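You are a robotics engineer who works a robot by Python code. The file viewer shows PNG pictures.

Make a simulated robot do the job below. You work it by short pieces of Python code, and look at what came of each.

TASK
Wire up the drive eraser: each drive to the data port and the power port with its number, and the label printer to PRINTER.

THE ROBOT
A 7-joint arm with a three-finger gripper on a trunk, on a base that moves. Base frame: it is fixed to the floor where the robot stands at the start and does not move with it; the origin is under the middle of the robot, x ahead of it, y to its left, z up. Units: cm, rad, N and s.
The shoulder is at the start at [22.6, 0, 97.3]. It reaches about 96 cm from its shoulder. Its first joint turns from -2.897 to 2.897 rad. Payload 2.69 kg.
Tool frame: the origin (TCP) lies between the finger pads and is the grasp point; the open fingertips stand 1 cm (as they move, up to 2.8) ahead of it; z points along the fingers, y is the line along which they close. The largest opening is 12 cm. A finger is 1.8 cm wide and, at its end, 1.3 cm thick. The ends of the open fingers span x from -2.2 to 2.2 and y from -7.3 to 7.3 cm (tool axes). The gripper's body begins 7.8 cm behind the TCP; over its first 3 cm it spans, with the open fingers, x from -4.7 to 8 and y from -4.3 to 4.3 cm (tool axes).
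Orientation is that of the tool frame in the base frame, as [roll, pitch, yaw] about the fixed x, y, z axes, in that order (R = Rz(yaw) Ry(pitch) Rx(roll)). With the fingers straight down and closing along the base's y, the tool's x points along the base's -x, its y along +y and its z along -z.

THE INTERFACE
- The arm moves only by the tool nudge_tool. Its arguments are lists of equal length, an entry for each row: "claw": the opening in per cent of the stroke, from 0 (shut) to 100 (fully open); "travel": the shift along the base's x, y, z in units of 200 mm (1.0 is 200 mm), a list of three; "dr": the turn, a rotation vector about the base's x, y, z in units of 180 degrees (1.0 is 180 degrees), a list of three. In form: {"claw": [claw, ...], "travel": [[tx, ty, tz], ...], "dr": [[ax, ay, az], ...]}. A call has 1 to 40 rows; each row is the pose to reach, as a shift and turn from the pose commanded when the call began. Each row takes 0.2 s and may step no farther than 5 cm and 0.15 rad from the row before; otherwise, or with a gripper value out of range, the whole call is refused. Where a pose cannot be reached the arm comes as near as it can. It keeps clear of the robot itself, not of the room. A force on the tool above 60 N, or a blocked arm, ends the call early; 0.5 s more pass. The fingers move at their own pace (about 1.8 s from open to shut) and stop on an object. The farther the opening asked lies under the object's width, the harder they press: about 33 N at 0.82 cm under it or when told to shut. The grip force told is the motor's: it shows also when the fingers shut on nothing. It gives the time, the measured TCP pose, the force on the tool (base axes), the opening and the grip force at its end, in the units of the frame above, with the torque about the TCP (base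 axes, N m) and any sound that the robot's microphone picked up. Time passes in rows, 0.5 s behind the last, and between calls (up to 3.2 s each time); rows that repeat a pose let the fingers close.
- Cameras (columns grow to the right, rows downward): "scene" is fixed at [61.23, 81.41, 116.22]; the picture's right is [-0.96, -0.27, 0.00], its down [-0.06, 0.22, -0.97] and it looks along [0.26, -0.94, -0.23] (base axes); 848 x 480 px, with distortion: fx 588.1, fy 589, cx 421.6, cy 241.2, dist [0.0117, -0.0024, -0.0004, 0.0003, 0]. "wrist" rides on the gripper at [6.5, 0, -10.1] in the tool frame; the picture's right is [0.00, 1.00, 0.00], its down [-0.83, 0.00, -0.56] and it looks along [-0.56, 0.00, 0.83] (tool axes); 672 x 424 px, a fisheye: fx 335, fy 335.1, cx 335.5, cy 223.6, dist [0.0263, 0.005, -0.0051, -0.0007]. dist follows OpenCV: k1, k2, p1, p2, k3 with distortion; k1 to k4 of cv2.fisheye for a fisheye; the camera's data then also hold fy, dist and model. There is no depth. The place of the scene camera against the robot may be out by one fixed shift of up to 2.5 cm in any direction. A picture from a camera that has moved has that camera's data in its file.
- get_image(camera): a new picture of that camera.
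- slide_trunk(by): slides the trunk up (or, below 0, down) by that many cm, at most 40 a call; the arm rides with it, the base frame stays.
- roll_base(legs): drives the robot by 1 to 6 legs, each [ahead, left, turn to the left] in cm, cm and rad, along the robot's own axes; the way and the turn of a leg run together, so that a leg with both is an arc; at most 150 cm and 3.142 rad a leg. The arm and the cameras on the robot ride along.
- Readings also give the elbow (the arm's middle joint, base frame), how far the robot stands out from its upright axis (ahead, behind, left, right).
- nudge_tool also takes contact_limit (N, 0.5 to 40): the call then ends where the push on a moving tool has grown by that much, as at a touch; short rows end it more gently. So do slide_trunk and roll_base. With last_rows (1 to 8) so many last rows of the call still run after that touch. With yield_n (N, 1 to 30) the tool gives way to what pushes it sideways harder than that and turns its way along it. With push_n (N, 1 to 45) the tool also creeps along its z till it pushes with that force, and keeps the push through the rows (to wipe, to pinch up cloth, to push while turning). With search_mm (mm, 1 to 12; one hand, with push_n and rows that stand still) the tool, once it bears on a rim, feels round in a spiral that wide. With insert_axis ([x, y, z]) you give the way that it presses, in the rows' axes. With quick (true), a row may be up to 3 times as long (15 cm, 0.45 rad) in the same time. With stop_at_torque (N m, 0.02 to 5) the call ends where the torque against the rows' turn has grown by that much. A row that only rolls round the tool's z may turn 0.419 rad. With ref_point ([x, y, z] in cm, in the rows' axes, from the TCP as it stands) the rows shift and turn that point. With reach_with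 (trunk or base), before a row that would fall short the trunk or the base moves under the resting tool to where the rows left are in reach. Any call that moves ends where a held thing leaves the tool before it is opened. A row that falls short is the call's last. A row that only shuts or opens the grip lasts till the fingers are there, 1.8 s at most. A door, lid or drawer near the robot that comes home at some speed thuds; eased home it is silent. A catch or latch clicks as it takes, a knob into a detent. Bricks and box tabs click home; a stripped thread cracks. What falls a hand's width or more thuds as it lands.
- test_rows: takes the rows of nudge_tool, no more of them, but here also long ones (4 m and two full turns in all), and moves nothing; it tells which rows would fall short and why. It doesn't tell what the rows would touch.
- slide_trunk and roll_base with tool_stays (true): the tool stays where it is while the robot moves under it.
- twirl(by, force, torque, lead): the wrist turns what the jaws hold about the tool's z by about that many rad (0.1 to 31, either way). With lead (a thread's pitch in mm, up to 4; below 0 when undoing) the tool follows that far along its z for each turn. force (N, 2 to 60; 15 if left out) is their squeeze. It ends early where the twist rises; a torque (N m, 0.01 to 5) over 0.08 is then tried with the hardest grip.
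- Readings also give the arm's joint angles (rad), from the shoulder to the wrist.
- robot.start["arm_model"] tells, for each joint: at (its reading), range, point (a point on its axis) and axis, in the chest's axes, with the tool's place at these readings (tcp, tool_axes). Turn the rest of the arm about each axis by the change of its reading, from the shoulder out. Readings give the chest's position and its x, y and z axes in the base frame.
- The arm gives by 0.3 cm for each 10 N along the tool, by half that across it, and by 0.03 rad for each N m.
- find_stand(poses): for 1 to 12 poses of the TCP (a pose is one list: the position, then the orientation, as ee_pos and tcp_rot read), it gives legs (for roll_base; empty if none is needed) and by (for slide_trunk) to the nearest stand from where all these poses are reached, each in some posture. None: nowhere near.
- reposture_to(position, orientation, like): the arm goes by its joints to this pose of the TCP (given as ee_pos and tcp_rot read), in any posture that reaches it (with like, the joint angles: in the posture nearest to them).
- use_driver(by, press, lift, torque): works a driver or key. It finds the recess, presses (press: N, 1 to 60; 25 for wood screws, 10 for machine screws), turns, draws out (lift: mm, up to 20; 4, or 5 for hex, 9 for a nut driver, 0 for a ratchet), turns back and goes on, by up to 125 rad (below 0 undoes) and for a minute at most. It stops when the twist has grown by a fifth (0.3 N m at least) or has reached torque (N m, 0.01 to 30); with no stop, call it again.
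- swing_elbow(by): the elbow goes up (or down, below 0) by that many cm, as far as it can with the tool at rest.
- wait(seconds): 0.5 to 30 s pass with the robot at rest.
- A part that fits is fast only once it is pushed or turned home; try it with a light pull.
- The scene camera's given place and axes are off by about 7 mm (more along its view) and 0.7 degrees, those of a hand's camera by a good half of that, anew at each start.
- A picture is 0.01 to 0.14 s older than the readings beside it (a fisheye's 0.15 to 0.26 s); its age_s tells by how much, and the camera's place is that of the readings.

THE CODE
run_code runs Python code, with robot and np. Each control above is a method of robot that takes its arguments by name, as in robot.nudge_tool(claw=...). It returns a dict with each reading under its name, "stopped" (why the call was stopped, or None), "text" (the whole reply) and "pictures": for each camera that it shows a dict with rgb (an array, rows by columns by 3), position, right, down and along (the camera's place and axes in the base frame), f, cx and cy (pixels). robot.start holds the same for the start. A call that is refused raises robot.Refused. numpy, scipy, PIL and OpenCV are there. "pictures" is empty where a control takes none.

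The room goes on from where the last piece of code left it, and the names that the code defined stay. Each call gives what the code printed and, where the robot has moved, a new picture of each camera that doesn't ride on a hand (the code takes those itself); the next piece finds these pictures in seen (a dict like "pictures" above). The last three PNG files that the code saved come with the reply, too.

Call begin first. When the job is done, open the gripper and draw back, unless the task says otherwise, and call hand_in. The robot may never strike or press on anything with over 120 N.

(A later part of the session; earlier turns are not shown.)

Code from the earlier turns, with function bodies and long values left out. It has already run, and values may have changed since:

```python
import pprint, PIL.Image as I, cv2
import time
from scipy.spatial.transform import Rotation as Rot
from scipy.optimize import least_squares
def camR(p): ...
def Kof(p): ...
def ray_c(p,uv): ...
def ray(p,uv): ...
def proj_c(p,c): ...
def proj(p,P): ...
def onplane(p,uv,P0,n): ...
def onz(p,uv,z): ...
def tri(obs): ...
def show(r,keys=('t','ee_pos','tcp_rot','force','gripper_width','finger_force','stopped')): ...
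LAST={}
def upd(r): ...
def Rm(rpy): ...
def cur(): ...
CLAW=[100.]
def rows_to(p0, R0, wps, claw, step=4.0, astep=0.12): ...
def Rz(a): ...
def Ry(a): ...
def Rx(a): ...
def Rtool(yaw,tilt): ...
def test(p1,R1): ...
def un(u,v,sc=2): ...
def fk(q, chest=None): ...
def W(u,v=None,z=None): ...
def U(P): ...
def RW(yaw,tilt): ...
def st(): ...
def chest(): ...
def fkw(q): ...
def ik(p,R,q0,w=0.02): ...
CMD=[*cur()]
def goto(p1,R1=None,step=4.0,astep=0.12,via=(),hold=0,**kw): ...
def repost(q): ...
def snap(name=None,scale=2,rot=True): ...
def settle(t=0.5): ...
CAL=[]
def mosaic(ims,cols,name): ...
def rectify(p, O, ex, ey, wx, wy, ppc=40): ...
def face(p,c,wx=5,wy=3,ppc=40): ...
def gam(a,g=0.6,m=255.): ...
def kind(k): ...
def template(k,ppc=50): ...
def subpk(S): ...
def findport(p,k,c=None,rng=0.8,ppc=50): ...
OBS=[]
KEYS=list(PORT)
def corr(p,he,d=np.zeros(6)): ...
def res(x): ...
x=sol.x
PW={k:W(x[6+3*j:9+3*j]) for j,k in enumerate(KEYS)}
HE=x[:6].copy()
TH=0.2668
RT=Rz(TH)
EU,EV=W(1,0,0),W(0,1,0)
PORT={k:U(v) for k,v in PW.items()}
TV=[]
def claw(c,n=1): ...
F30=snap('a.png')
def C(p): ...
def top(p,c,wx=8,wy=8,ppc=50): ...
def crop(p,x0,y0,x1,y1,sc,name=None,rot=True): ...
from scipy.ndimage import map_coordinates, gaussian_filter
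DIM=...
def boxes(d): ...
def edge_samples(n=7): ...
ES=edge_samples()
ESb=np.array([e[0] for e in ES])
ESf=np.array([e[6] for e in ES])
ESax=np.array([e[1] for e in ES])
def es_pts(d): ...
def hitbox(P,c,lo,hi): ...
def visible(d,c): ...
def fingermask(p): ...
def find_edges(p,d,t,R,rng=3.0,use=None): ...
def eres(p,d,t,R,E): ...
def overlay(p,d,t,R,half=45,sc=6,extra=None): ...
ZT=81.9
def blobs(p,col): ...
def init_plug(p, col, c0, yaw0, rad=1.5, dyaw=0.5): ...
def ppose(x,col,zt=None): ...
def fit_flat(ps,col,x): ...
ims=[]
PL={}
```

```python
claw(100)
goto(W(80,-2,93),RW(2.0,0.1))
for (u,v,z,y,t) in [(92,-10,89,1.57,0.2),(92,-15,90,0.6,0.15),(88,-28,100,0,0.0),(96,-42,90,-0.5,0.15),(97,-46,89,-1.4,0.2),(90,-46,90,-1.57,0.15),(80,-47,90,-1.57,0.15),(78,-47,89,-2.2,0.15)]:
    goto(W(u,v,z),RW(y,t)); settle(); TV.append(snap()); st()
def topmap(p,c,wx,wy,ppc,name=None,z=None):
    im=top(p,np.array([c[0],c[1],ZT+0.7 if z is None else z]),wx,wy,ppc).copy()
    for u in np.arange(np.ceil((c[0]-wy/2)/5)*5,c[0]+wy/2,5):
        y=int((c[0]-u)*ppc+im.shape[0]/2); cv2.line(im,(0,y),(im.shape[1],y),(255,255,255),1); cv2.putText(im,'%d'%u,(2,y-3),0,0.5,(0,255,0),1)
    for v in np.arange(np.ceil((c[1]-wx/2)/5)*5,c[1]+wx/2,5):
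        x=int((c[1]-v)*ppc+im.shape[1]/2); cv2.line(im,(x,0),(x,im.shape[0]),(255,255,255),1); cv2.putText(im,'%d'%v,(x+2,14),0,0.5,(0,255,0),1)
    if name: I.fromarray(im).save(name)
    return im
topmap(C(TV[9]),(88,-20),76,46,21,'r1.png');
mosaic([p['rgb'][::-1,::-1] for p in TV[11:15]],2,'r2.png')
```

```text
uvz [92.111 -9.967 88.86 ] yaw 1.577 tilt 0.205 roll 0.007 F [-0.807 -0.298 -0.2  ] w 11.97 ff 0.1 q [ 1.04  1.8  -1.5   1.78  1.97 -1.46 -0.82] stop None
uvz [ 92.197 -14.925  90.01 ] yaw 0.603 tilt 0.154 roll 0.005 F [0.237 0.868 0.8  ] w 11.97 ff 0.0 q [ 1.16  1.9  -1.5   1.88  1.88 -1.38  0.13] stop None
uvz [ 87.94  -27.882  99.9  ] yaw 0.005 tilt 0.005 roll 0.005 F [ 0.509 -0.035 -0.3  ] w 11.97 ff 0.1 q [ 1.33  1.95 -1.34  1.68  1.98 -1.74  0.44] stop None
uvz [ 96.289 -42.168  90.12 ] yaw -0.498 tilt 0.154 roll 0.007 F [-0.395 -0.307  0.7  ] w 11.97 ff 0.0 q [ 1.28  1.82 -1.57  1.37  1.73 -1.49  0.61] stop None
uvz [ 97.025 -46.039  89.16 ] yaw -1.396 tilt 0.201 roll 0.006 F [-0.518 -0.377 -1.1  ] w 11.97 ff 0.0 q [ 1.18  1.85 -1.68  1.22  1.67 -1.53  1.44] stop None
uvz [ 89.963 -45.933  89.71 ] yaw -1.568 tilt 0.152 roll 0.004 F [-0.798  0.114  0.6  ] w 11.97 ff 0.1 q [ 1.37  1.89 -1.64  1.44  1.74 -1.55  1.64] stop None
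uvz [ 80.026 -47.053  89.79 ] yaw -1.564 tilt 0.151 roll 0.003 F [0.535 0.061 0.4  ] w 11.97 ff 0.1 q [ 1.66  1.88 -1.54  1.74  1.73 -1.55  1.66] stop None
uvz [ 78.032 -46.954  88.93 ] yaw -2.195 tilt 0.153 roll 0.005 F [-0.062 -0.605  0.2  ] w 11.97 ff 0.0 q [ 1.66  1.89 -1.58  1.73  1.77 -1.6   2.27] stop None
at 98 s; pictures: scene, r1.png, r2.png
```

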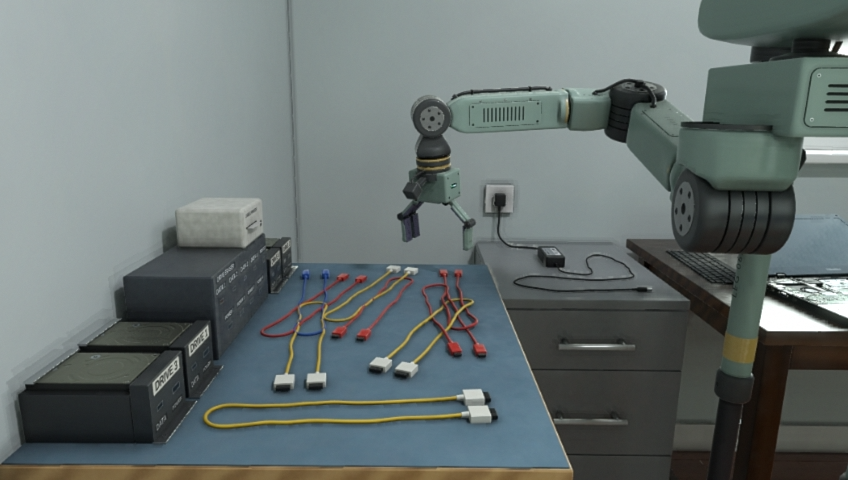

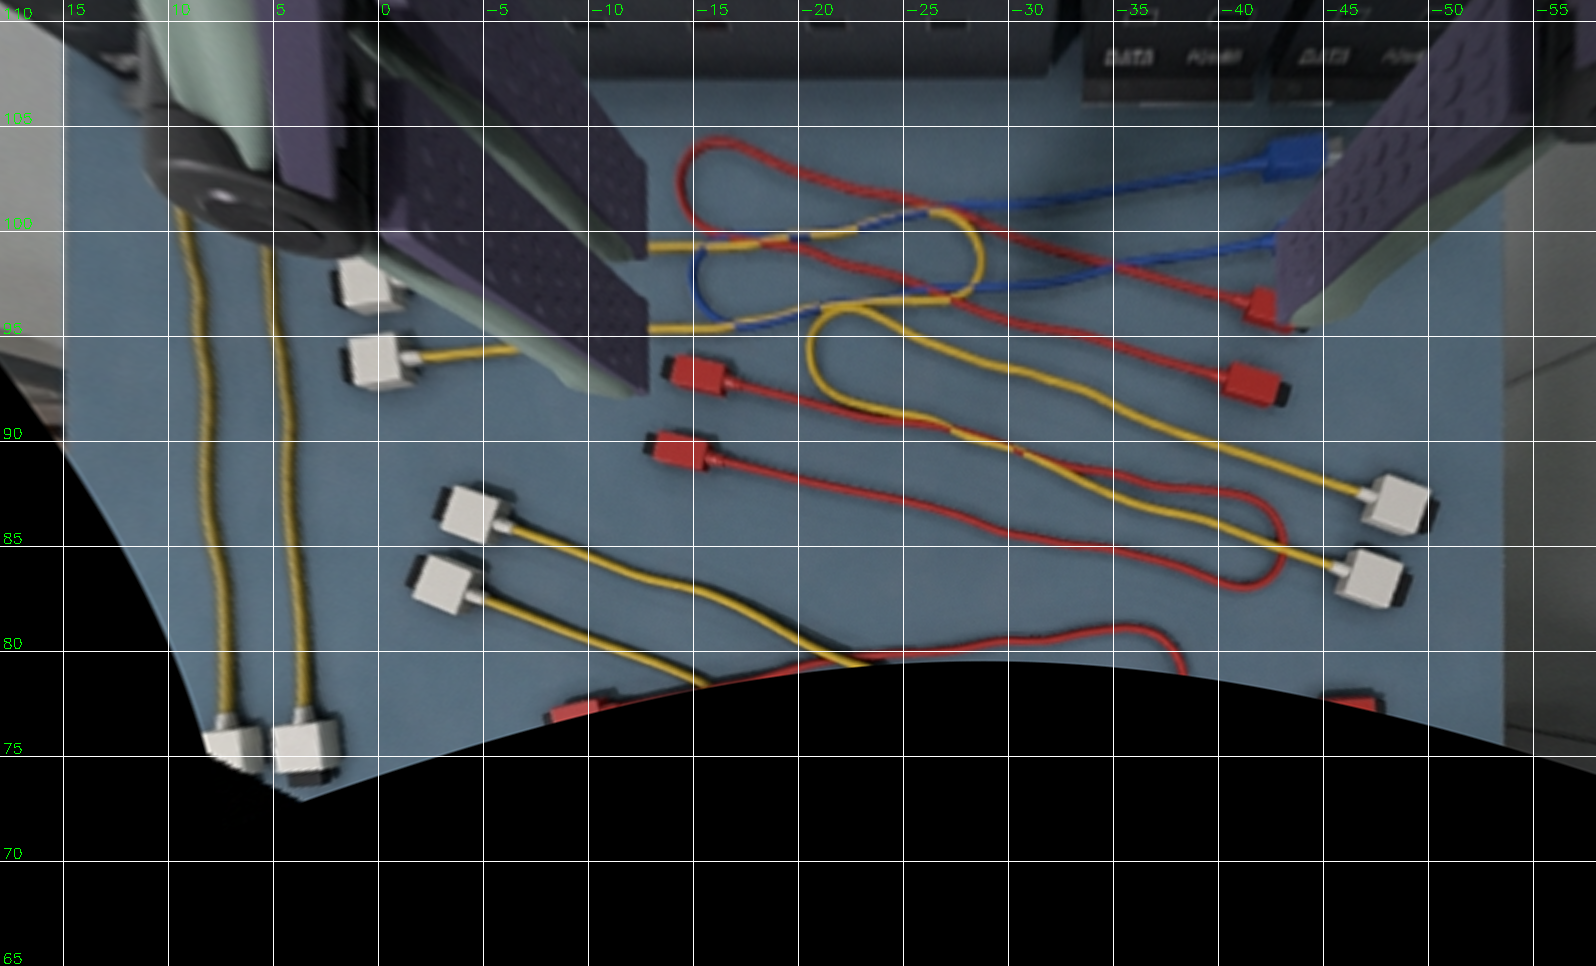

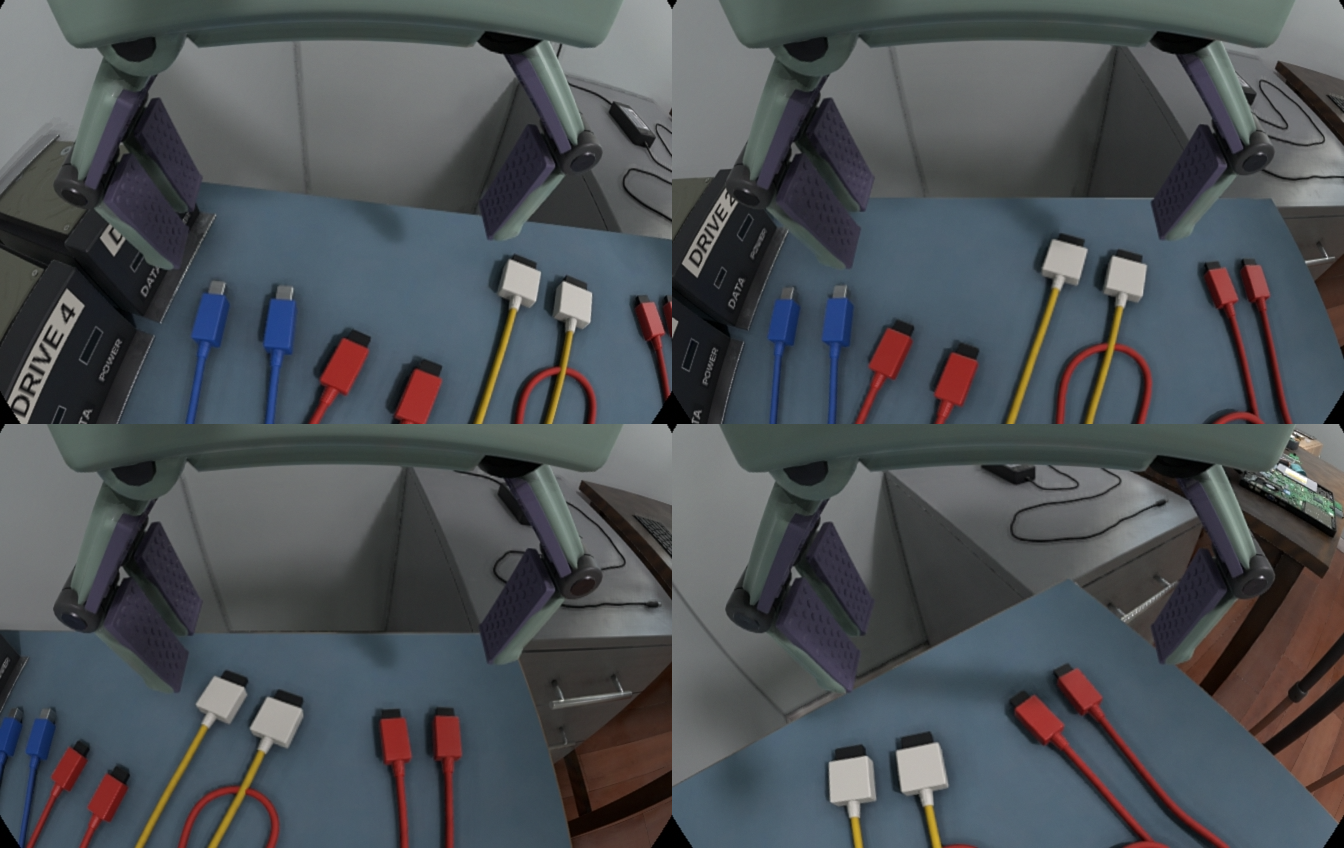

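```python
DIM['r'].update(W=1.3,L=2.25,w=1.05,H=0.9); DIM['w'].update(l=0.8)
ims=[]
for nm,col,c0,y0,vi in [('Yb1','w',(97.4,0.5),1.6,7),('Yb2','w',(93.7,0.1),1.6,7),('Ra1','r',(93.1,-15.2),1.35,8),('Ra2','r',(89.5,-14.4),1.35,8),('B1','b',(103.3,-43.5),-1.45,11),('B2','b',(99.6,-44),-1.45,11),('Rd1','r',(96.2,-42.7),-1.8,12),('Rd2','r',(92.6,-41.7),-1.8,12),('Yd1','w',(86.9,-48.7),-1.85,13),('Yd2','w',(83.3,-47.4),-1.85,13),('Rc1','r',(76.8,-46.3),-1.57,13),('Rc2','r',(73.8,-46.3),-1.57,13)]:
    p=C(TV[vi]); x_,v=init_plug(p,col,c0,y0); x2,e,n=fit_flat([p],col,x_); print(nm,x_,round(v,2),x2,round(e,2),n); PL[nm]=(col,x2)
    ims.append(overlay(p,DIM[col],*ppose(x2,col),half=40,sc=5))
mosaic(ims,4,'r1.png')
ALLV=CAL+TV
PN=list(PL); DK=['L','W','H','l','w','h']
def pack():
    return np.r_[HE,ZT,np.ravel([[DIM[c][k] for k in DK] for c in 'wrb']),np.ravel([PL[n][1] for n in PN]),np.ravel([PORT[k] for k in KEYS]),np.zeros(6*len(ALLV))]
def unpack(x):
    i=7; dm={}
    for c in 'wrb': dm[c]=dict(zip(DK,x[i:i+6])); i+=6
    pl=x[i:i+3*len(PN)].reshape(-1,3); i+=3*len(PN)
    po=x[i:i+3*len(KEYS)].reshape(-1,3); i+=3*len(KEYS)
    return x[:6],x[6],dm,pl,po,x[i:].reshape(-1,6)
X=pack(); X0=X.copy()
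for p in ALLV: p['g']=np.sqrt(p['rgb'].astype(float)); p['fm']=fingermask(p)
t0=time.time()
for rng in (4,2.5,1.6):
    he,zt,dm,pl,po,D=unpack(X); EE=[]
    for i,p in enumerate(ALLV):
        pc=corr(p,he,D[i])
        for j,n in enumerate(PN):
            c=PL[n][0]; t=W(pl[j,0],pl[j,1],zt+dm[c]['H']/2); R=Rz(TH+pl[j,2]); uv=proj(pc,t)[0]
            if np.linalg.norm(t-pc['position'])>24 or not(50<uv[0]<620 and 60<uv[1]<360): continue
            E=find_edges(pc,dm[c],t,R,rng)
            if len(E)>28: EE.append((i,j,E))
    def res2(x):
        he,zt,dm,pl,po,D=unpack(x); cs=[corr(p,he,D[i]) for i,p in enumerate(ALLV)]
        r=[np.ravel([(proj(cs[i],W(po[KEYS.index(k)]))[0]-uv)/0.2 for i,k,uv in OBS])]
        for i,j,E in EE:
            c=PL[PN[j]][0]; r.append(eres(cs[i],dm[c],W(pl[j,0],pl[j,1],zt+dm[c]['H']/2),Rz(TH+pl[j,2]),E)/0.6)
        r+= [he[:3]/0.4,he[3:]/0.008,(D[:,:3]/0.07).ravel(),(D[:,3:]/0.0015).ravel(),(x[7:25]-X0[7:25])/0.3]
        return np.concatenate(r)
    for it in range(3):
        r0=res2(X); J=np.stack([(res2(X+1e-5*e)-r0)/1e-5 for e in np.eye(len(X))],1) if it==0 else J
        w=1/np.sqrt(1+(r0/1.0)**2); w[-(6+6*len(ALLV)+18):]=1
        A=J*w[:,None]; X=X-np.linalg.solve(A.T@A+1e-3*np.eye(len(X)),A.T@(r0*w))
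    print(len(EE),np.median(abs(res2(X))),time.time()-t0)
he,zt,dm,pl,po,D=unpack(X); sd=np.sqrt(np.diag(np.linalg.inv(A.T@A+1e-3*np.eye(len(X)))))
print('he',he[:3],he[3:]*1000,sd[:7],'zt',zt)
for c in dm: print(c,{k:round(v,3) for k,v in dm[c].items()})
for j,n in enumerate(PN): print(n,pl[j])
print(po); print(D.std(0))
```

```text
Yb1 [97.378  1.866  1.66 ] 0.88 [97.312  1.496  1.695] 0.25 49
Yb2 [93.547  1.372  1.7  ] 0.94 [93.586  1.007  1.7  ] 0.25 45
Ra1 [ 93.438 -14.201   1.29 ] 0.91 [ 93.402 -14.155   1.353] 0.17 31
Ra2 [ 89.733 -13.271   1.33 ] 0.91 [ 89.744 -13.311   1.346] 0.12 38
B1 [103.492 -44.857  -1.39 ] 0.9 [103.471 -44.837  -1.482] 0.41 29
B2 [ 99.877 -45.375  -1.35 ] 0.85 [ 99.792 -45.366  -1.443] 0.18 30
Rd1 [ 95.879 -43.864  -1.82 ] 0.87 [ 95.831 -43.892  -1.862] 0.13 34
Rd2 [ 92.215 -42.735  -1.86 ] 0.92 [ 92.225 -42.798  -1.878] 0.26 36
Yd1 [ 86.557 -49.61   -1.91 ] 0.9 [ 86.585 -49.548  -1.903] 0.28 51
Yd2 [ 83.013 -48.317  -1.91 ] 0.95 [ 83.081 -48.277  -1.908] 0.31 55
Rc1 [ 77.011 -47.385  -1.55 ] 0.92 [ 77.081 -47.357  -1.517] 0.15 42
Rc2 [ 73.922 -47.401  -1.67 ] 0.93 [ 73.973 -47.364  -1.676] 0.23 43
63 0.3269498564317839 9.18168592453003
63 0.29511068956699604 19.853691339492798
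62 0.2684422611755921 30.55083441734314
he [ 0.022  0.248 -0.379] [2.794 3.238 0.46 ] [0.027 0.075 0.067 0.001 0.001 0.001 0.103] zt 82.21819062645031
w {'L': np.float64(2.193), 'W': np.float64(2.185), 'H': np.float64(0.844), 'l': np.float64(0.772), 'w': np.float64(1.593), 'h': np.float64(0.333)}
r {'L': np.float64(2.383), 'W': np.float64(1.365), 'H': np.float64(0.732), 'l': np.float64(0.678), 'w': np.float64(1.051), 'h': np.float64(0.199)}
b {'L': np.float64(2.566), 'W': np.float64(1.288), 'H': np.float64(0.948), 'l': np.float64(0.913), 'w': np.float64(0.857), 'h': np.float64(0.583)}
Yc1 [86.716 -3.71   1.23 ]
Yc2 [83.493 -2.441  1.179]
Ya2 [74.287  3.286  3.224]
Ya1 [73.978  6.991  3.221]
Rb1 [76.509 -8.596  1.751]
Rb2 [73.256 -8.437  1.675]
Yb1 [97.312  1.496  1.695]
Yb2 [93.548  0.779  1.695]
Ra1 [ 93.29  -14.25    1.334]
Ra2 [ 89.685 -13.41    1.342]
B1 [103.38  -44.686  -1.428]
B2 [ 99.706 -45.205  -1.426]
Rd1 [ 95.745 -43.681  -1.862]
Rd2 [ 92.214 -42.616  -1.863]
Yd1 [ 86.454 -49.359  -1.915]
Yd2 [ 82.978 -48.098  -1.912]
Rc1 [ 77.03  -47.202  -1.513]
Rc2 [ 73.963 -47.211  -1.665]
[[107.23   10.512  85.176]
 [107.198   6.606  85.211]
 [107.227   1.5    85.2  ]
 [107.235  -2.398  85.194]
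 [107.248  -8.999  89.4  ]
 [107.241 -14.206  89.401]
 [107.247 -19.41   89.408]
 [107.255 -24.609  89.411]
 [107.249 -29.808  89.42 ]
 [107.254 -11.608  84.995]
 [107.262 -16.817  84.992]
 [107.258 -22.02   85.   ]
 [107.263 -27.217  85.004]
 [107.278 -35.519  85.203]
 [107.264 -39.419  85.212]
 [107.27  -44.522  85.218]
 [107.28  -48.423  85.208]
 [107.243 -29.197  95.618]]
[0.04  0.039 0.051 0.    0.001 0.001]
at 98 s; pictures: r1.png
```

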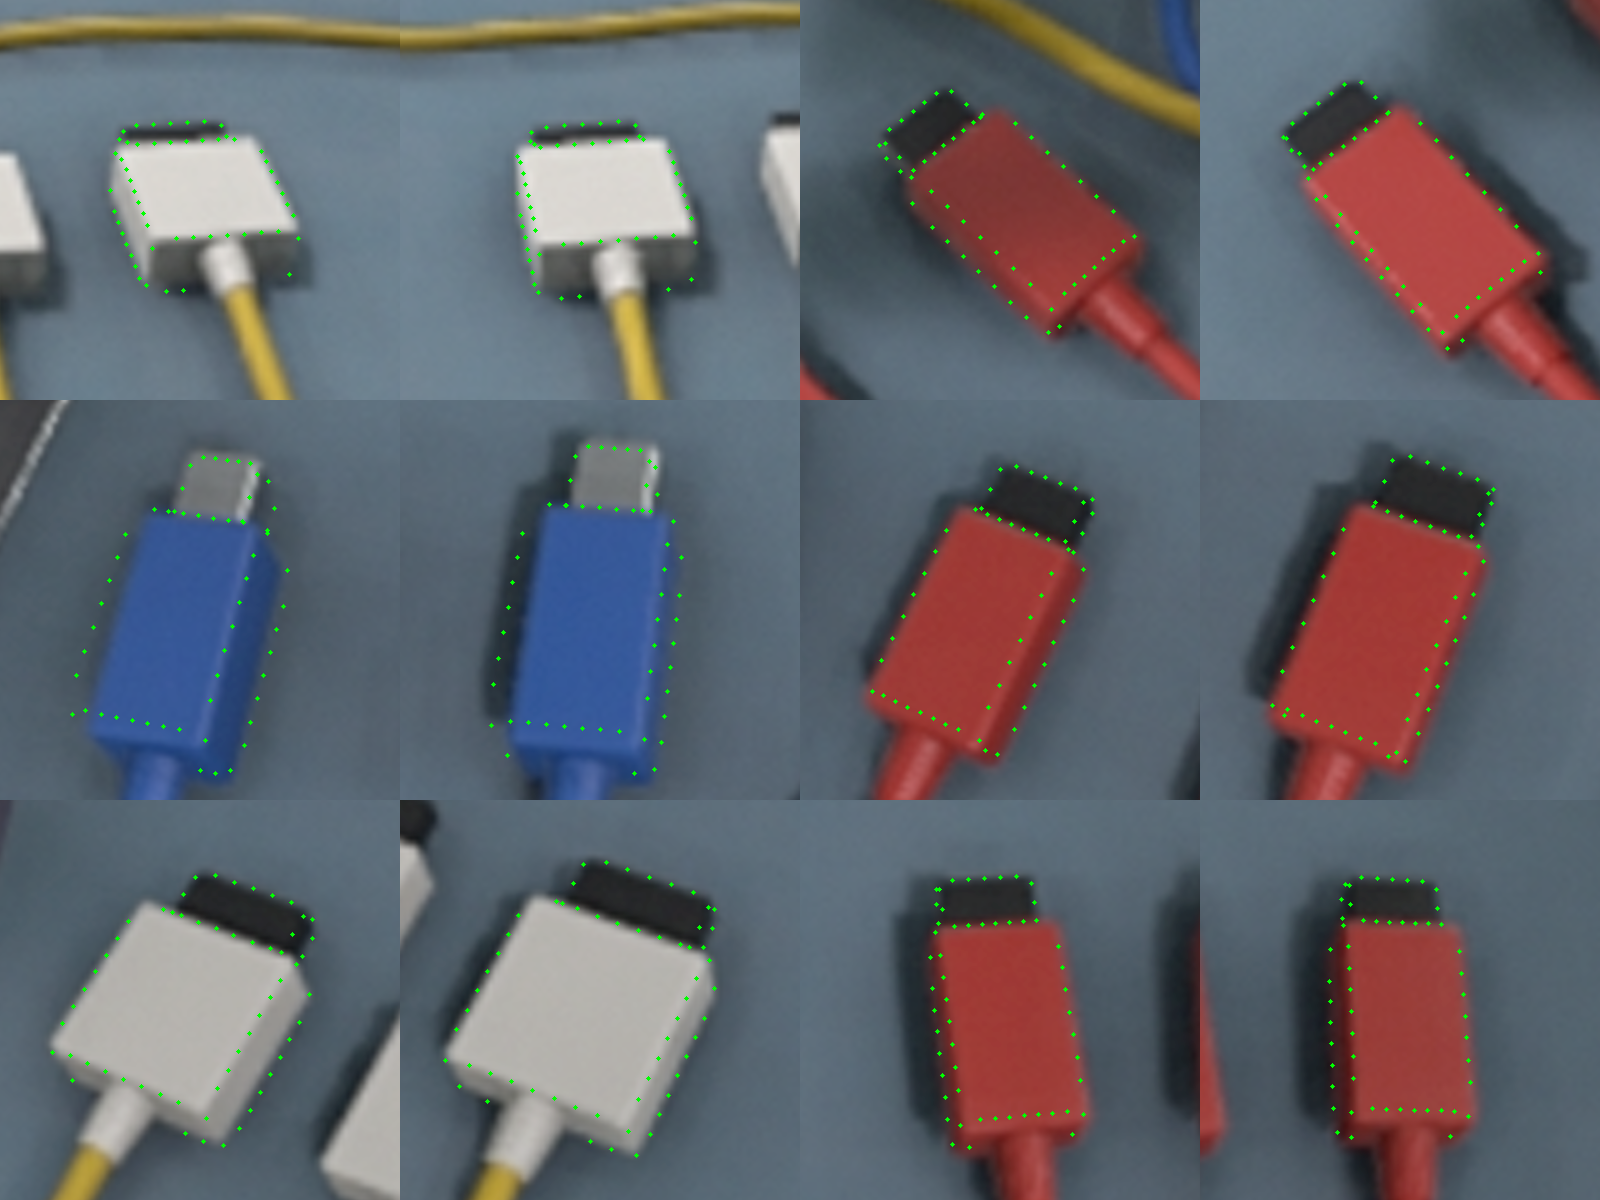

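```python
HE=he.copy(); ZT=float(zt)
for j,n in enumerate(PN): PL[n]=(PL[n][0],pl[j].copy())
for j,k in enumerate(KEYS): PORT[k]=po[j].copy()
DIM['w']=dict(L=2.2,W=2.19,H=0.86,l=0.78,w=1.6,h=0.36); DIM['r']=dict(L=2.39,W=1.38,H=0.75,l=0.68,w=1.04,h=0.25); DIM['b']=dict(L=2.58,W=1.2,H=1.05,l=0.9,w=0.8,h=0.7)
# camera in tool frame
cp=np.mean([p['ee'][1].T@(C(p)['position']-p['ee'][0]) for p in ALLV],0)
cR=Rot.from_matrix([p['ee'][1].T@camR(C(p)) for p in ALLV]).mean().as_matrix()
print(cp,cR, np.std([p['ee'][1].T@(C(p)['position']-p['ee'][0]) for p in ALLV],0))
def camat(p,t,R):
    q=dict(p); q['position']=t+R@cp; q['right'],q['down'],q['along']=(R@cR).T; return q
# true tool poses from the fit vs command and reading
dc=[];dr_=[]
for i,p in enumerate(ALLV):
    q=corr(p,he,D[i]); Rt=camR(q)@cR.T; tt=q['position']-Rt@cp
    dc.append(np.r_[U(tt-p['cmd'][0]),U(Rot.from_matrix(Rt@p['cmd'][1].T).as_rotvec())*100]); dr_.append(np.r_[U(tt-p['ee'][0]),U(Rot.from_matrix(Rt@p['ee'][1].T).as_rotvec())*100])
print(np.mean(dc,0),np.std(dc,0)); print(np.mean(dr_,0),np.std(dr_,0))
OFF=(W(np.mean(dc,0)[:3]),Rot.from_rotvec(W(np.mean(dc,0)[3:])/100).as_matrix())
CMD[:]=[CMD[0]+OFF[0],OFF[1]@CMD[1]]
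goto(W(80,-25,93),RW(-0.8,0.1)); goto(W(76,-3,88),RW(0,0)); claw(19); st()
def fmean():
    r=upd(robot.nudge_tool(claw=[CLAW[0]]*4,travel=[[0,0,0]]*4,dr=[[0,0,0]]*4)); return r
r=fmean(); print(r['text'])
goto(W(76,-3,85.6)); st(); FP=snap('a.png')
```

```text
[  6.44   -0.06  -10.597] [[ 0.006 -0.833 -0.553]
 [ 1.     0.003  0.006]
 [-0.003 -0.553  0.833]] [0.118 0.103 0.069]
[ 0.077 -0.095 -0.01   0.241 -0.114  0.5  ] [0.088 0.079 0.099 0.409 0.38  0.23 ]
[ 0.014 -0.077  0.011 -0.013  0.007  0.001] [0.088 0.077 0.05  0.111 0.138 0.164]
uvz [75.917 -2.877 88.18 ] yaw 0.001 tilt 0.006 roll 0.005 F [0.448 0.5   0.3  ] w 2.31 ff 0.0 q [ 1.05  1.83 -1.37  2.34  1.89 -1.53  1.32] stop None
t: 105.4
ee_pos: [73.99, 17.24, 88.18]
tcp_rot: [3.137, 0.006, -2.874]
force: [-0.5, -0.2, -0.3]
mean force: [-0.07, 0.26, 0.2]
moment: [-0.01, -0.01, 0.0]
gripper_width: 2.31
finger_force: 0.1
joint angles: [1.051, 1.831, -1.367, 2.337, 1.894, -1.527, 1.319]
elbow: [71.18, -18.74, 111.93]
joints allow a turn about the tool's z of: [1.745, -4.363]
trunk travel left (down, up): [-59.6, 1.8]
robot x, y, heading: [22.38, -3.68, 0.276]
stands out: [60.2, 30.6, 30.6, 35.0]
chest position: [34.21, -0.01, 101.94]
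chest axes: [[0.9614, 0.275, 0.0], [-0.275, 0.9614, 0.0], [0.0, 0.0, 1.0]]
stops so far: 1
uvz [76.176 -3.031 85.59 ] yaw -0.002 tilt 0.005 roll 0.006 F [0.772 0.929 1.1  ] w 2.31 ff 0.0 q [ 1.05  1.81 -1.44  2.35  1.83 -1.49  1.32] stop None
at 106 s; pictures: scene, a.png
```

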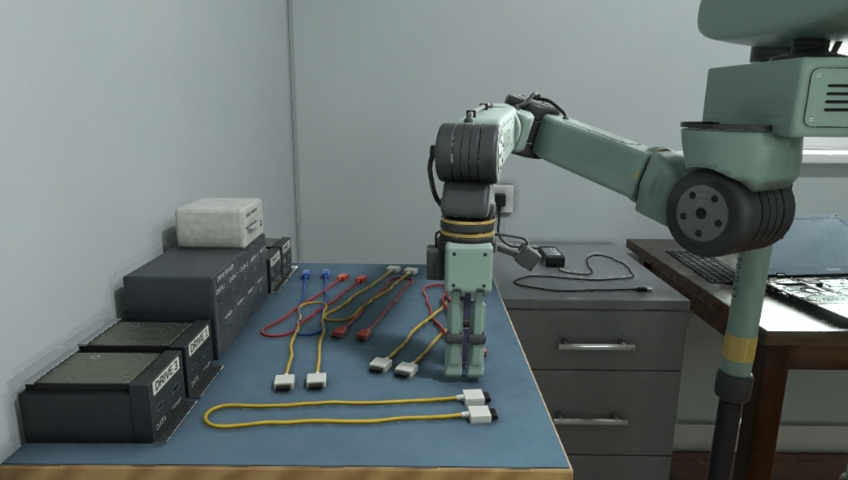

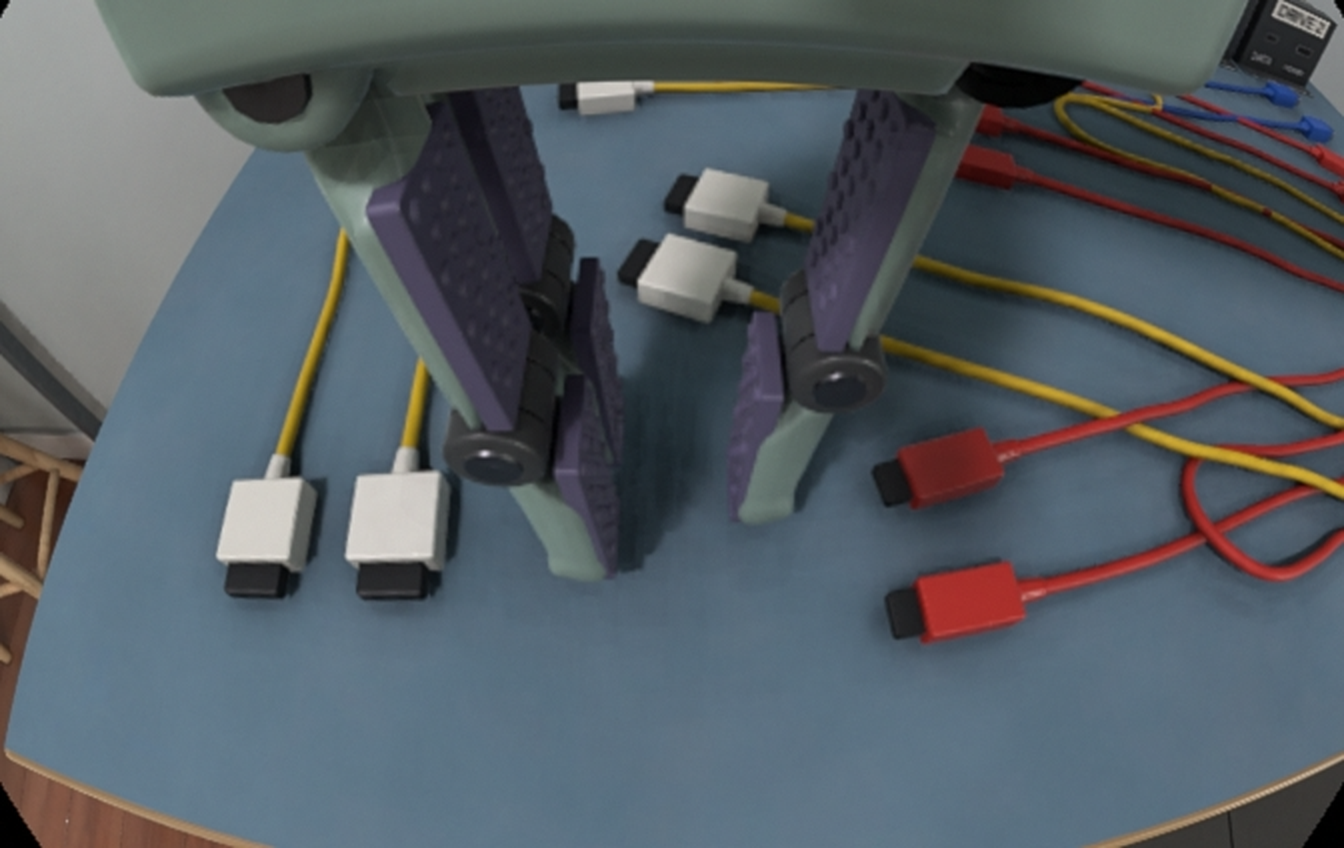

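```python
def mf(n=4):
    r=upd(robot.nudge_tool(claw=[CLAW[0]]*n,travel=[[0,0,0]]*n,dr=[[0,0,0]]*n)); return U(r['mean force'])
def touch(step=0.1,nmax=14,lim=3.5):
    out=[]
    for i in range(nmax):
        goto(CMD[0]-[0,0,step]); f=mf(); out.append((CMD[0][2],cur()[0][2],f[2]))
        if f[2]>lim: break
    return np.array(out)
print(touch()); FT0=snap()
goto(W(76,-3,86.2),RW(0,0.2)); goto(W(76,-3,85.8)); print(touch()); FT1=snap()
goto(W(76,-3,86.5))
def tooloverlay(p,pts,name,box=(270,170,420,310),sc=9):
    im=crop(p,*box,sc); q=camat(p,np.zeros(3),np.eye(3))
    for uv in proj(q,pts):
        x=(671-uv[0]-box[0]+0.5)*sc-0.5; y=(423-uv[1]-box[1]+0.5)*sc-0.5; cv2.circle(im,(int(x),int(y)),3,(255,255,0),-1)
    I.fromarray(im).save(name)
w=2.31/2
tooloverlay(FT1,np.array([[x,y,z] for z in (2.8,) for x,y in [(-2.2,w),(-.4,w),(.4,w),(2.2,w),(2.2,w+1.3),(-.9,-w),(.9,-w),(.9,-w-1.3)]]),'r1.png')
```

```text
[[85.5  85.55  0.35]
 [85.4  85.36  0.18]
 [85.3  85.34  0.24]
 [85.2  85.2  -0.27]
 [85.1  85.07  0.18]
 [85.   85.06 -0.07]
 [84.9  84.77  0.05]
 [84.8  84.73  1.94]
 [84.7  84.72  5.84]]
[[85.7  85.71  0.14]
 [85.6  85.72  0.  ]
 [85.5  85.51 -0.2 ]
 [85.4  85.46  0.18]
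 [85.3  85.26 -0.11]
 [85.2  85.2  -0.02]
 [85.1  85.17  2.16]
 [85.   85.16  6.05]]
at 131 s; pictures: scene, r1.png
```

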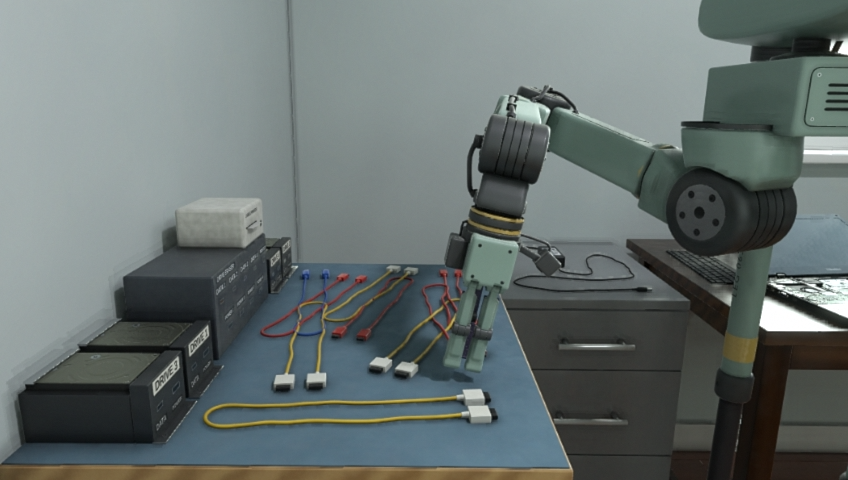

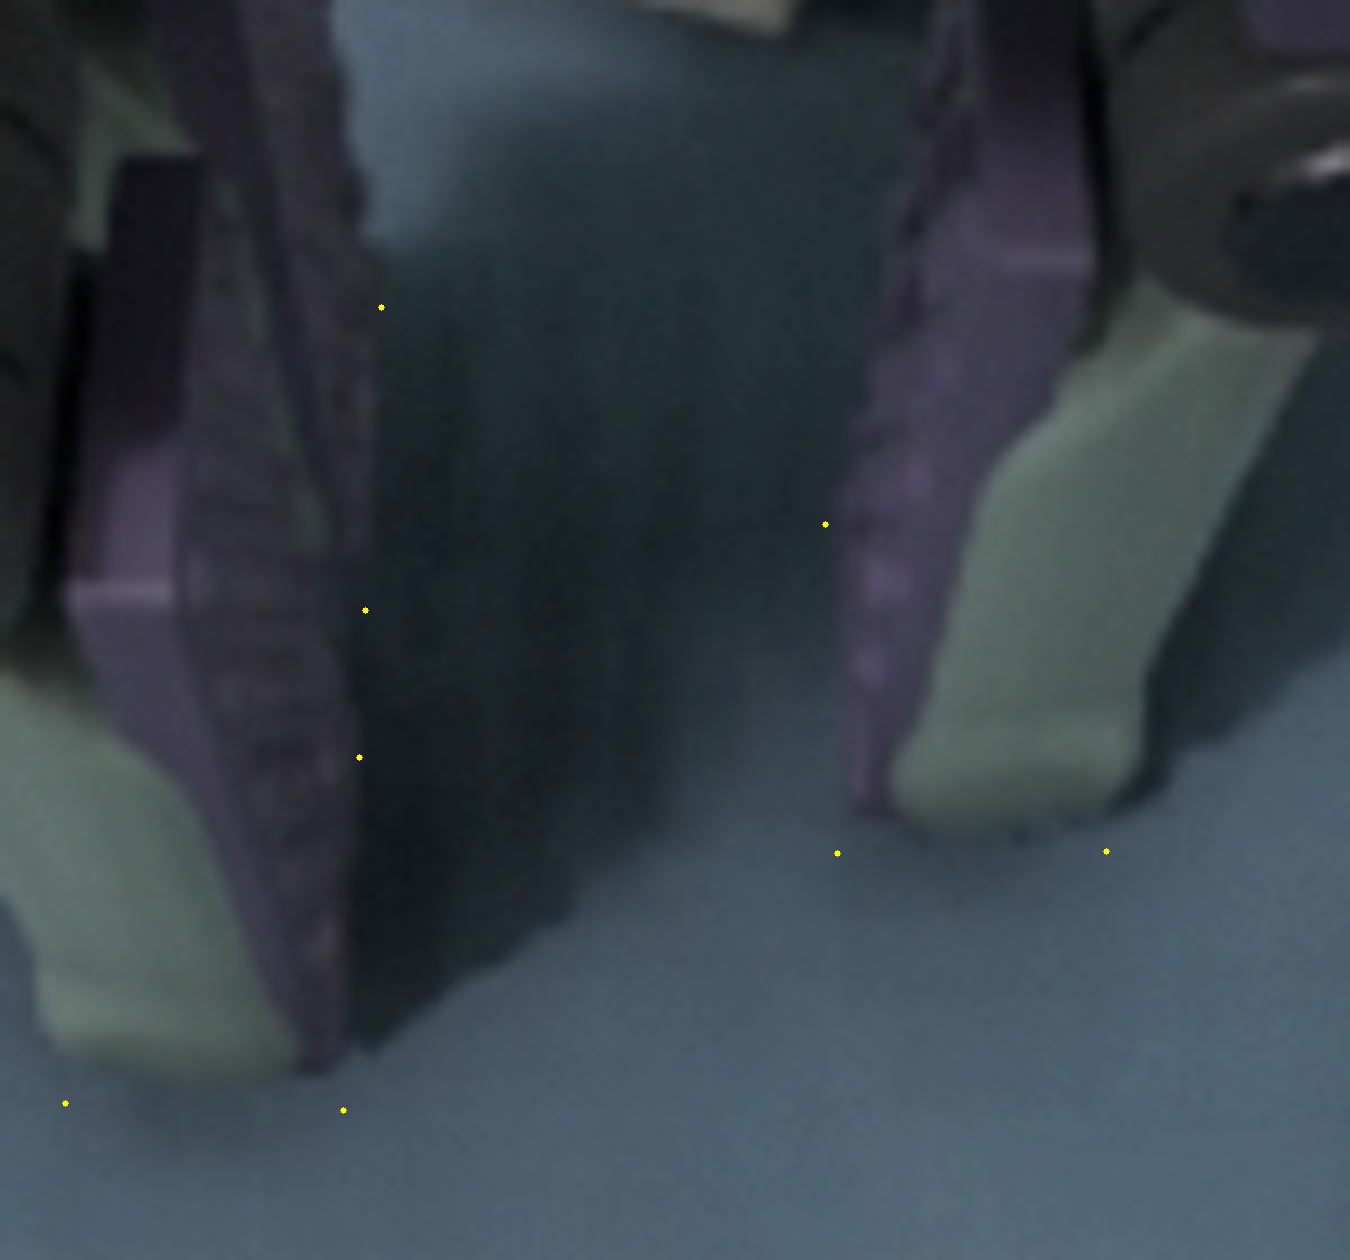

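```python
TIP=2.63; FX=-0.12; FY=-0.04; ZTOUCH=84.85
def pct(w): return float(np.clip((w-0.03)/12*100,0,100))
def grasp_pose(x,th,h=0.0,m=0.1,side=0.0):
    fwd=(2.2-FX)*np.cos(th)+TIP*np.sin(th)+m
    d=np.array([np.cos(x[2]),np.sin(x[2])]); l=np.array([-d[1],d[0]])
    uv=x[:2]-fwd*d+(side-FY)*l
    z=ZTOUCH+1.8*np.sin(th)-TIP*(1-np.cos(th))+h
    return W(uv[0],uv[1],z),RW(x[2],th)
def shot():
    settle(0.5); p=snap(); q=C(p); R=camR(q)@cR.T
    q=camat(q,CMD[0],R); q['tool']=(CMD[0].copy(),R); q['world']=C(p)
    return q
def finger_pts(t,R,w):
    h=w/2; P=[]
    for (x0,x1,sg) in [(-2.2,-.4,1),(.4,2.2,1),(-.9,.9,-1)]:
        for f in np.linspace(0,1,7):
            P+=[[x0+(x1-x0)*f,sg*h,TIP],[x0+(x1-x0)*f,sg*(h+1.3),TIP]]
        for f in np.linspace(0,1,5):
            P+=[[x0,sg*(h+1.3*f),TIP],[x1,sg*(h+1.3*f),TIP]]
    return t+(np.array(P)+[FX,FY,0])@R.T
def yaw_of(R):
    y=(RT.T@R)[:,1]; return np.arctan2(-y[0],y[1])
def cont_yaw(y):
    # yaw branch that keeps joint 7 inside its range
    return (y+2.3)%(2*np.pi)-2.3
def travel(p1,yaw1,th1,zs=None,step=4.0,astep=0.12):
    # up, over (with yaw unwrapped), down
    p0,R0=CMD; y0=cont_yaw(yaw_of(R0)); y1=cont_yaw(yaw1)
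    Rl=Rz(-TH-y0)@R0; th0=np.arctan2(Rl[0,2],-Rl[2,2])
    zs=max(p0[2],p1[2]) if zs is None else zs
    a=np.r_[p0[:2],max(zs,p0[2])]; b=np.r_[p1[:2],max(zs,p1[2])]
    if a[2]>p0[2]+0.05: goto(a,step=step)
    n=int(max(1,np.ceil(abs(y1-y0)/1.0)))
    via=[(a+(b-a)*i/n,RW(y0+(y1-y0)*i/n,th0+(th1-th0)*i/n)) for i in range(1,n+1)]
    k=0
    while k<n:
        r=goto(via[k][0],via[k][1],step=step,astep=astep); k+=1
        if r['stopped'] or 'out of reach' in r['text']: return False
    if b[2]>p1[2]+0.05: goto(p1,step=step)
    return True
def look_plug(nm,th,h=1.6,m=0.1,side=0.0,wopen=None,refit=True):
    col,x=PL[nm]; p=shot()
    if refit:
        d=DIM[col]; c0=x[:2]-d['L']/2*np.array([np.cos(x[2]),np.sin(x[2])])
        x2,e,n=fit_flat([p],col,x.copy()); print(nm,'was',x,'now',x2,'res %.2f n %d'%(e,n)); PL[nm]=(col,x2); x=x2
    return p,overlay(p,DIM[col],*ppose(x,col),half=80,sc=5,extra=finger_pts(*grasp_pose(x,th,0,m,side),wopen or LAST['gripper_width']))
nm='Yb2'; th=0.1
claw(pct(4.0))
p1,R1=grasp_pose(PL[nm][1],th,h=1.8)
travel(p1,PL[nm][1][2],th,zs=90); st()
p,im=look_plug(nm,th,wopen=2.55); I.fromarray(im).save('r1.png')
```

```text
uvz [93.803 -1.805 86.7  ] yaw 1.692 tilt 0.107 roll 0.007 F [ 0.491 -0.86   0.4  ] w 4.0 ff 0.0 q [ 0.78  1.62 -1.42  1.73  1.72 -1.64 -0.72] stop None
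Yb2 was [93.548  0.779  1.695] now [93.557  0.925  1.7  ] res 0.13 n 44
at 138 s; pictures: scene, r1.png
```

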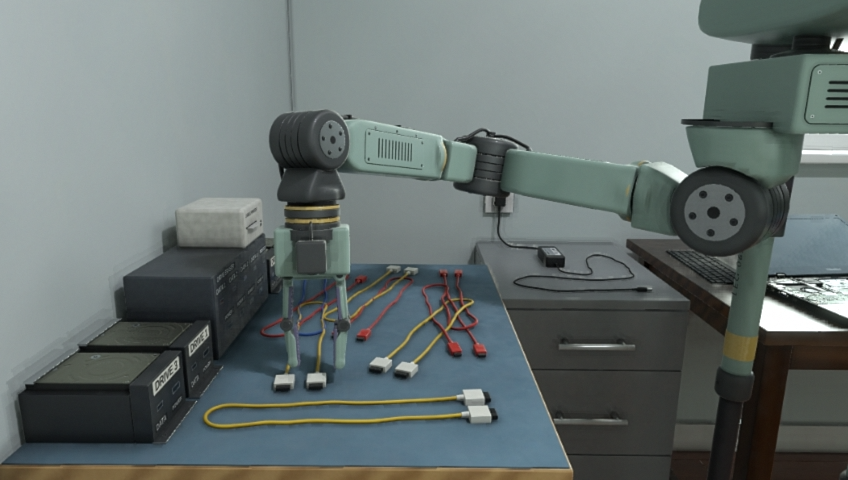

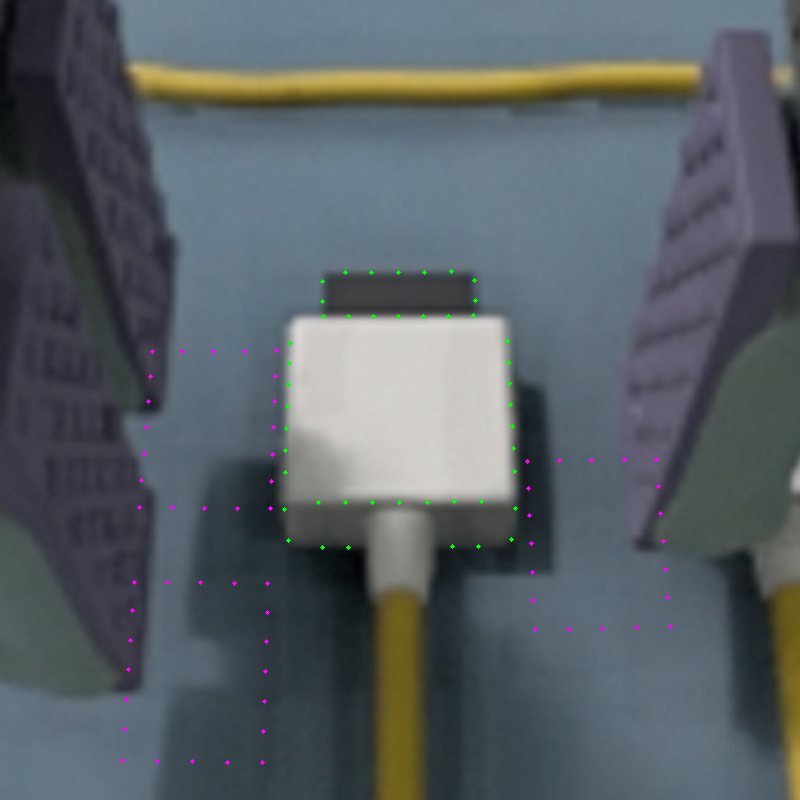

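```python
def lower(nm,th,m=0.1,side=0.0,hs=(1.3,0.9,0.7,0.5,0.3,0.15,0.07,0.0,-0.07,-0.14,-0.21,-0.28)):
    x=PL[nm][1]
    for h in hs:
        goto(*grasp_pose(x,th,h,m,side)); f=mf(5)
        if f[2]>1.0:
            print('touch at h=%.2f'%h,f); return h,f[2]
    print('no touch'); return h,0
claw(pct(2.55))
h,f=lower(nm,th); 
goto(CMD[0]+[0,0,f/40+0.05]); st()
p,im=look_plug(nm,th); I.fromarray(im).save('r1.png')
```

```text
touch at h=0.07 [ 0.001 -0.073  1.3  ]
uvz [93.872 -1.627 85.02 ] yaw 1.701 tilt 0.106 roll 0.007 F [0.035 0.509 0.6  ] w 2.55 ff 0.1 q [ 0.78  1.6  -1.44  1.74  1.7  -1.63 -0.72] stop None
Yb2 was [93.557  0.925  1.7  ] now [93.516  0.941  1.699] res 0.19 n 45
at 151 s; pictures: scene, r1.png
```

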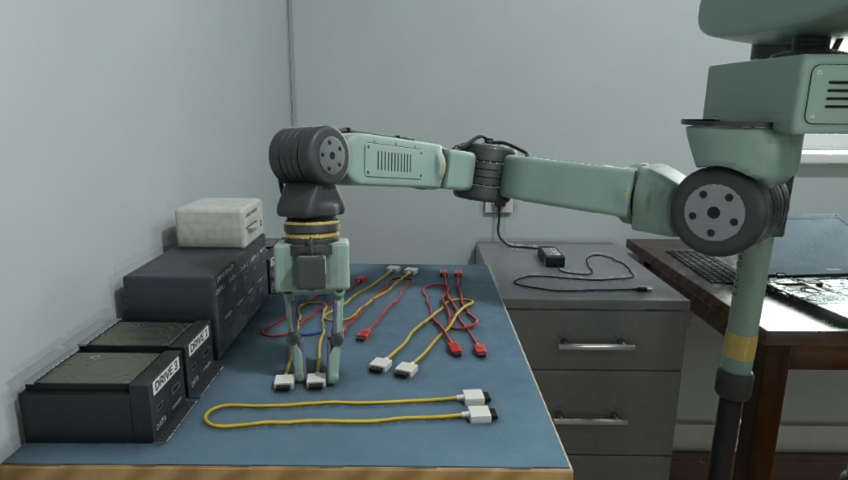

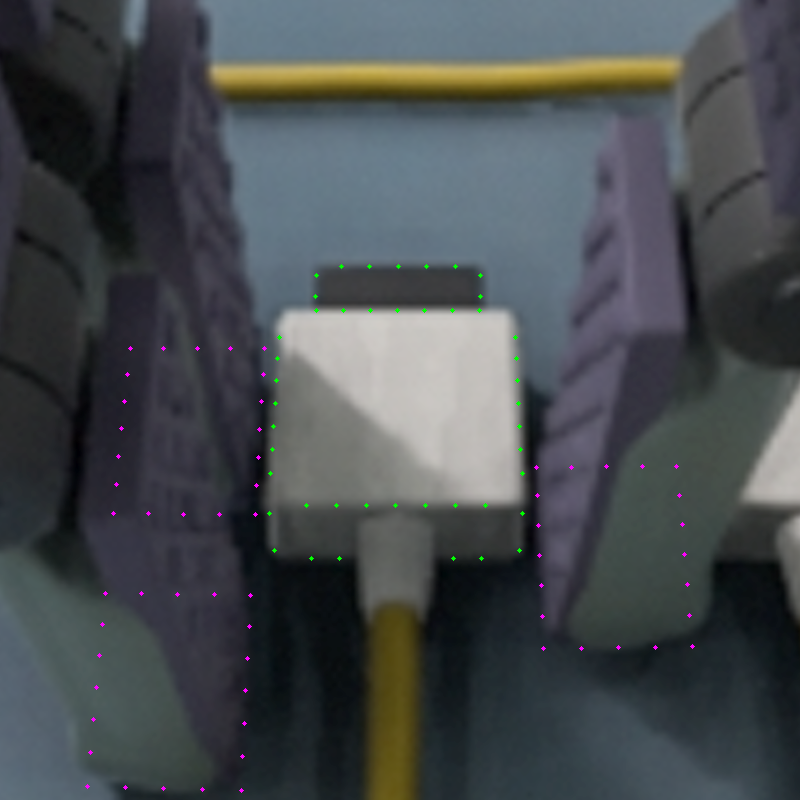

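```python
HOLD={}
def fit_hand(p,col,t0,R0,sig=(0.3,0.3,0.3,0.06,0.06,0.1),sdepth=0.06):
    # t0,R0: plug pose in tool frame (prior)
    q=camat(p,np.zeros(3),np.eye(3)); d=DIM[col]; view=(t0-cp)/np.linalg.norm(t0-cp)
    pose=lambda x:(t0+R0@x[:3],R0@Rot.from_rotvec(x[3:]).as_matrix())
    x=np.zeros(6)
    for rng in (4,2.5,1.5):
        E=find_edges(q,d,*pose(x),rng)
        r=least_squares(lambda x:np.r_[eres(q,d,*pose(x),E)/0.4,x/np.array(sig),(R0@x[:3])@view/sdepth],x,loss='soft_l1',f_scale=1.0); x=r.x
    return (*pose(x),x,np.median(abs(r.fun[:len(E)]))*0.4,len(E),overlay(q,d,*pose(x),half=55,sc=5))
def grip(nm):
    col=PL[nm][0]
    claw(pct(DIM[col]['W']-0.15),2); claw(pct(max(0.1,DIM[col]['W']-1.0)),4); f=mf(); st()
    p=shot(); x,e,n=fit_flat([p],col,PL[nm][1].copy()); t,R=ppose(x,col); tt,Rt=p['tool']
    HOLD.update(nm=nm,col=col,t=Rt.T@(t-tt),R=Rt.T@R); HOLD['t0'],HOLD['R0']=HOLD['t'].copy(),HOLD['R'].copy()
    print('gripped',x,'f',f,'in tool',HOLD['t'],'res %.2f n %d'%(e,n))
    return overlay(p,DIM[col],t,R,half=55,sc=5)
def check_hand(p=None,update=True):
    p=p or shot()
    t,R,x,e,n,im=fit_hand(p,HOLD['col'],HOLD['t0'],HOLD['R0'])
    print('in hand shift',x[:3],'rot',x[3:],'res %.2f n %d'%(e,n))
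    if update: HOLD['t'],HOLD['R']=t,R
    return im
a=grip(nm)
goto(CMD[0]+[0,0,0.6],step=0.3); goto(CMD[0]+[0,0,2.5],step=1); st(); b=check_hand()
mosaic([a,b],2,'r1.png')
```

```text
uvz [93.872 -1.627 85.02 ] yaw 1.702 tilt 0.108 roll 0.007 F [0.027 1.237 0.8  ] w 2.21 ff 30.6 q [ 0.78  1.6  -1.44  1.74  1.7  -1.62 -0.72] stop None
gripped [93.525  0.946  1.689] f [-0.332  0.112  0.38 ] in tool [-2.418 -0.031  2.789] res 0.19 n 38
uvz [93.887 -1.61  88.03 ] yaw 1.700 tilt 0.105 roll 0.003 F [-0.675  0.185 -4.9  ] w 2.22 ff 30.0 q [ 0.78  1.65 -1.4   1.72  1.74 -1.66 -0.72] stop None
in hand shift [ 0.161 -0.043  0.144] rot [-0.051 -0.18  -0.037] res 0.16 n 42
at 157 s; pictures: scene, r1.png
```

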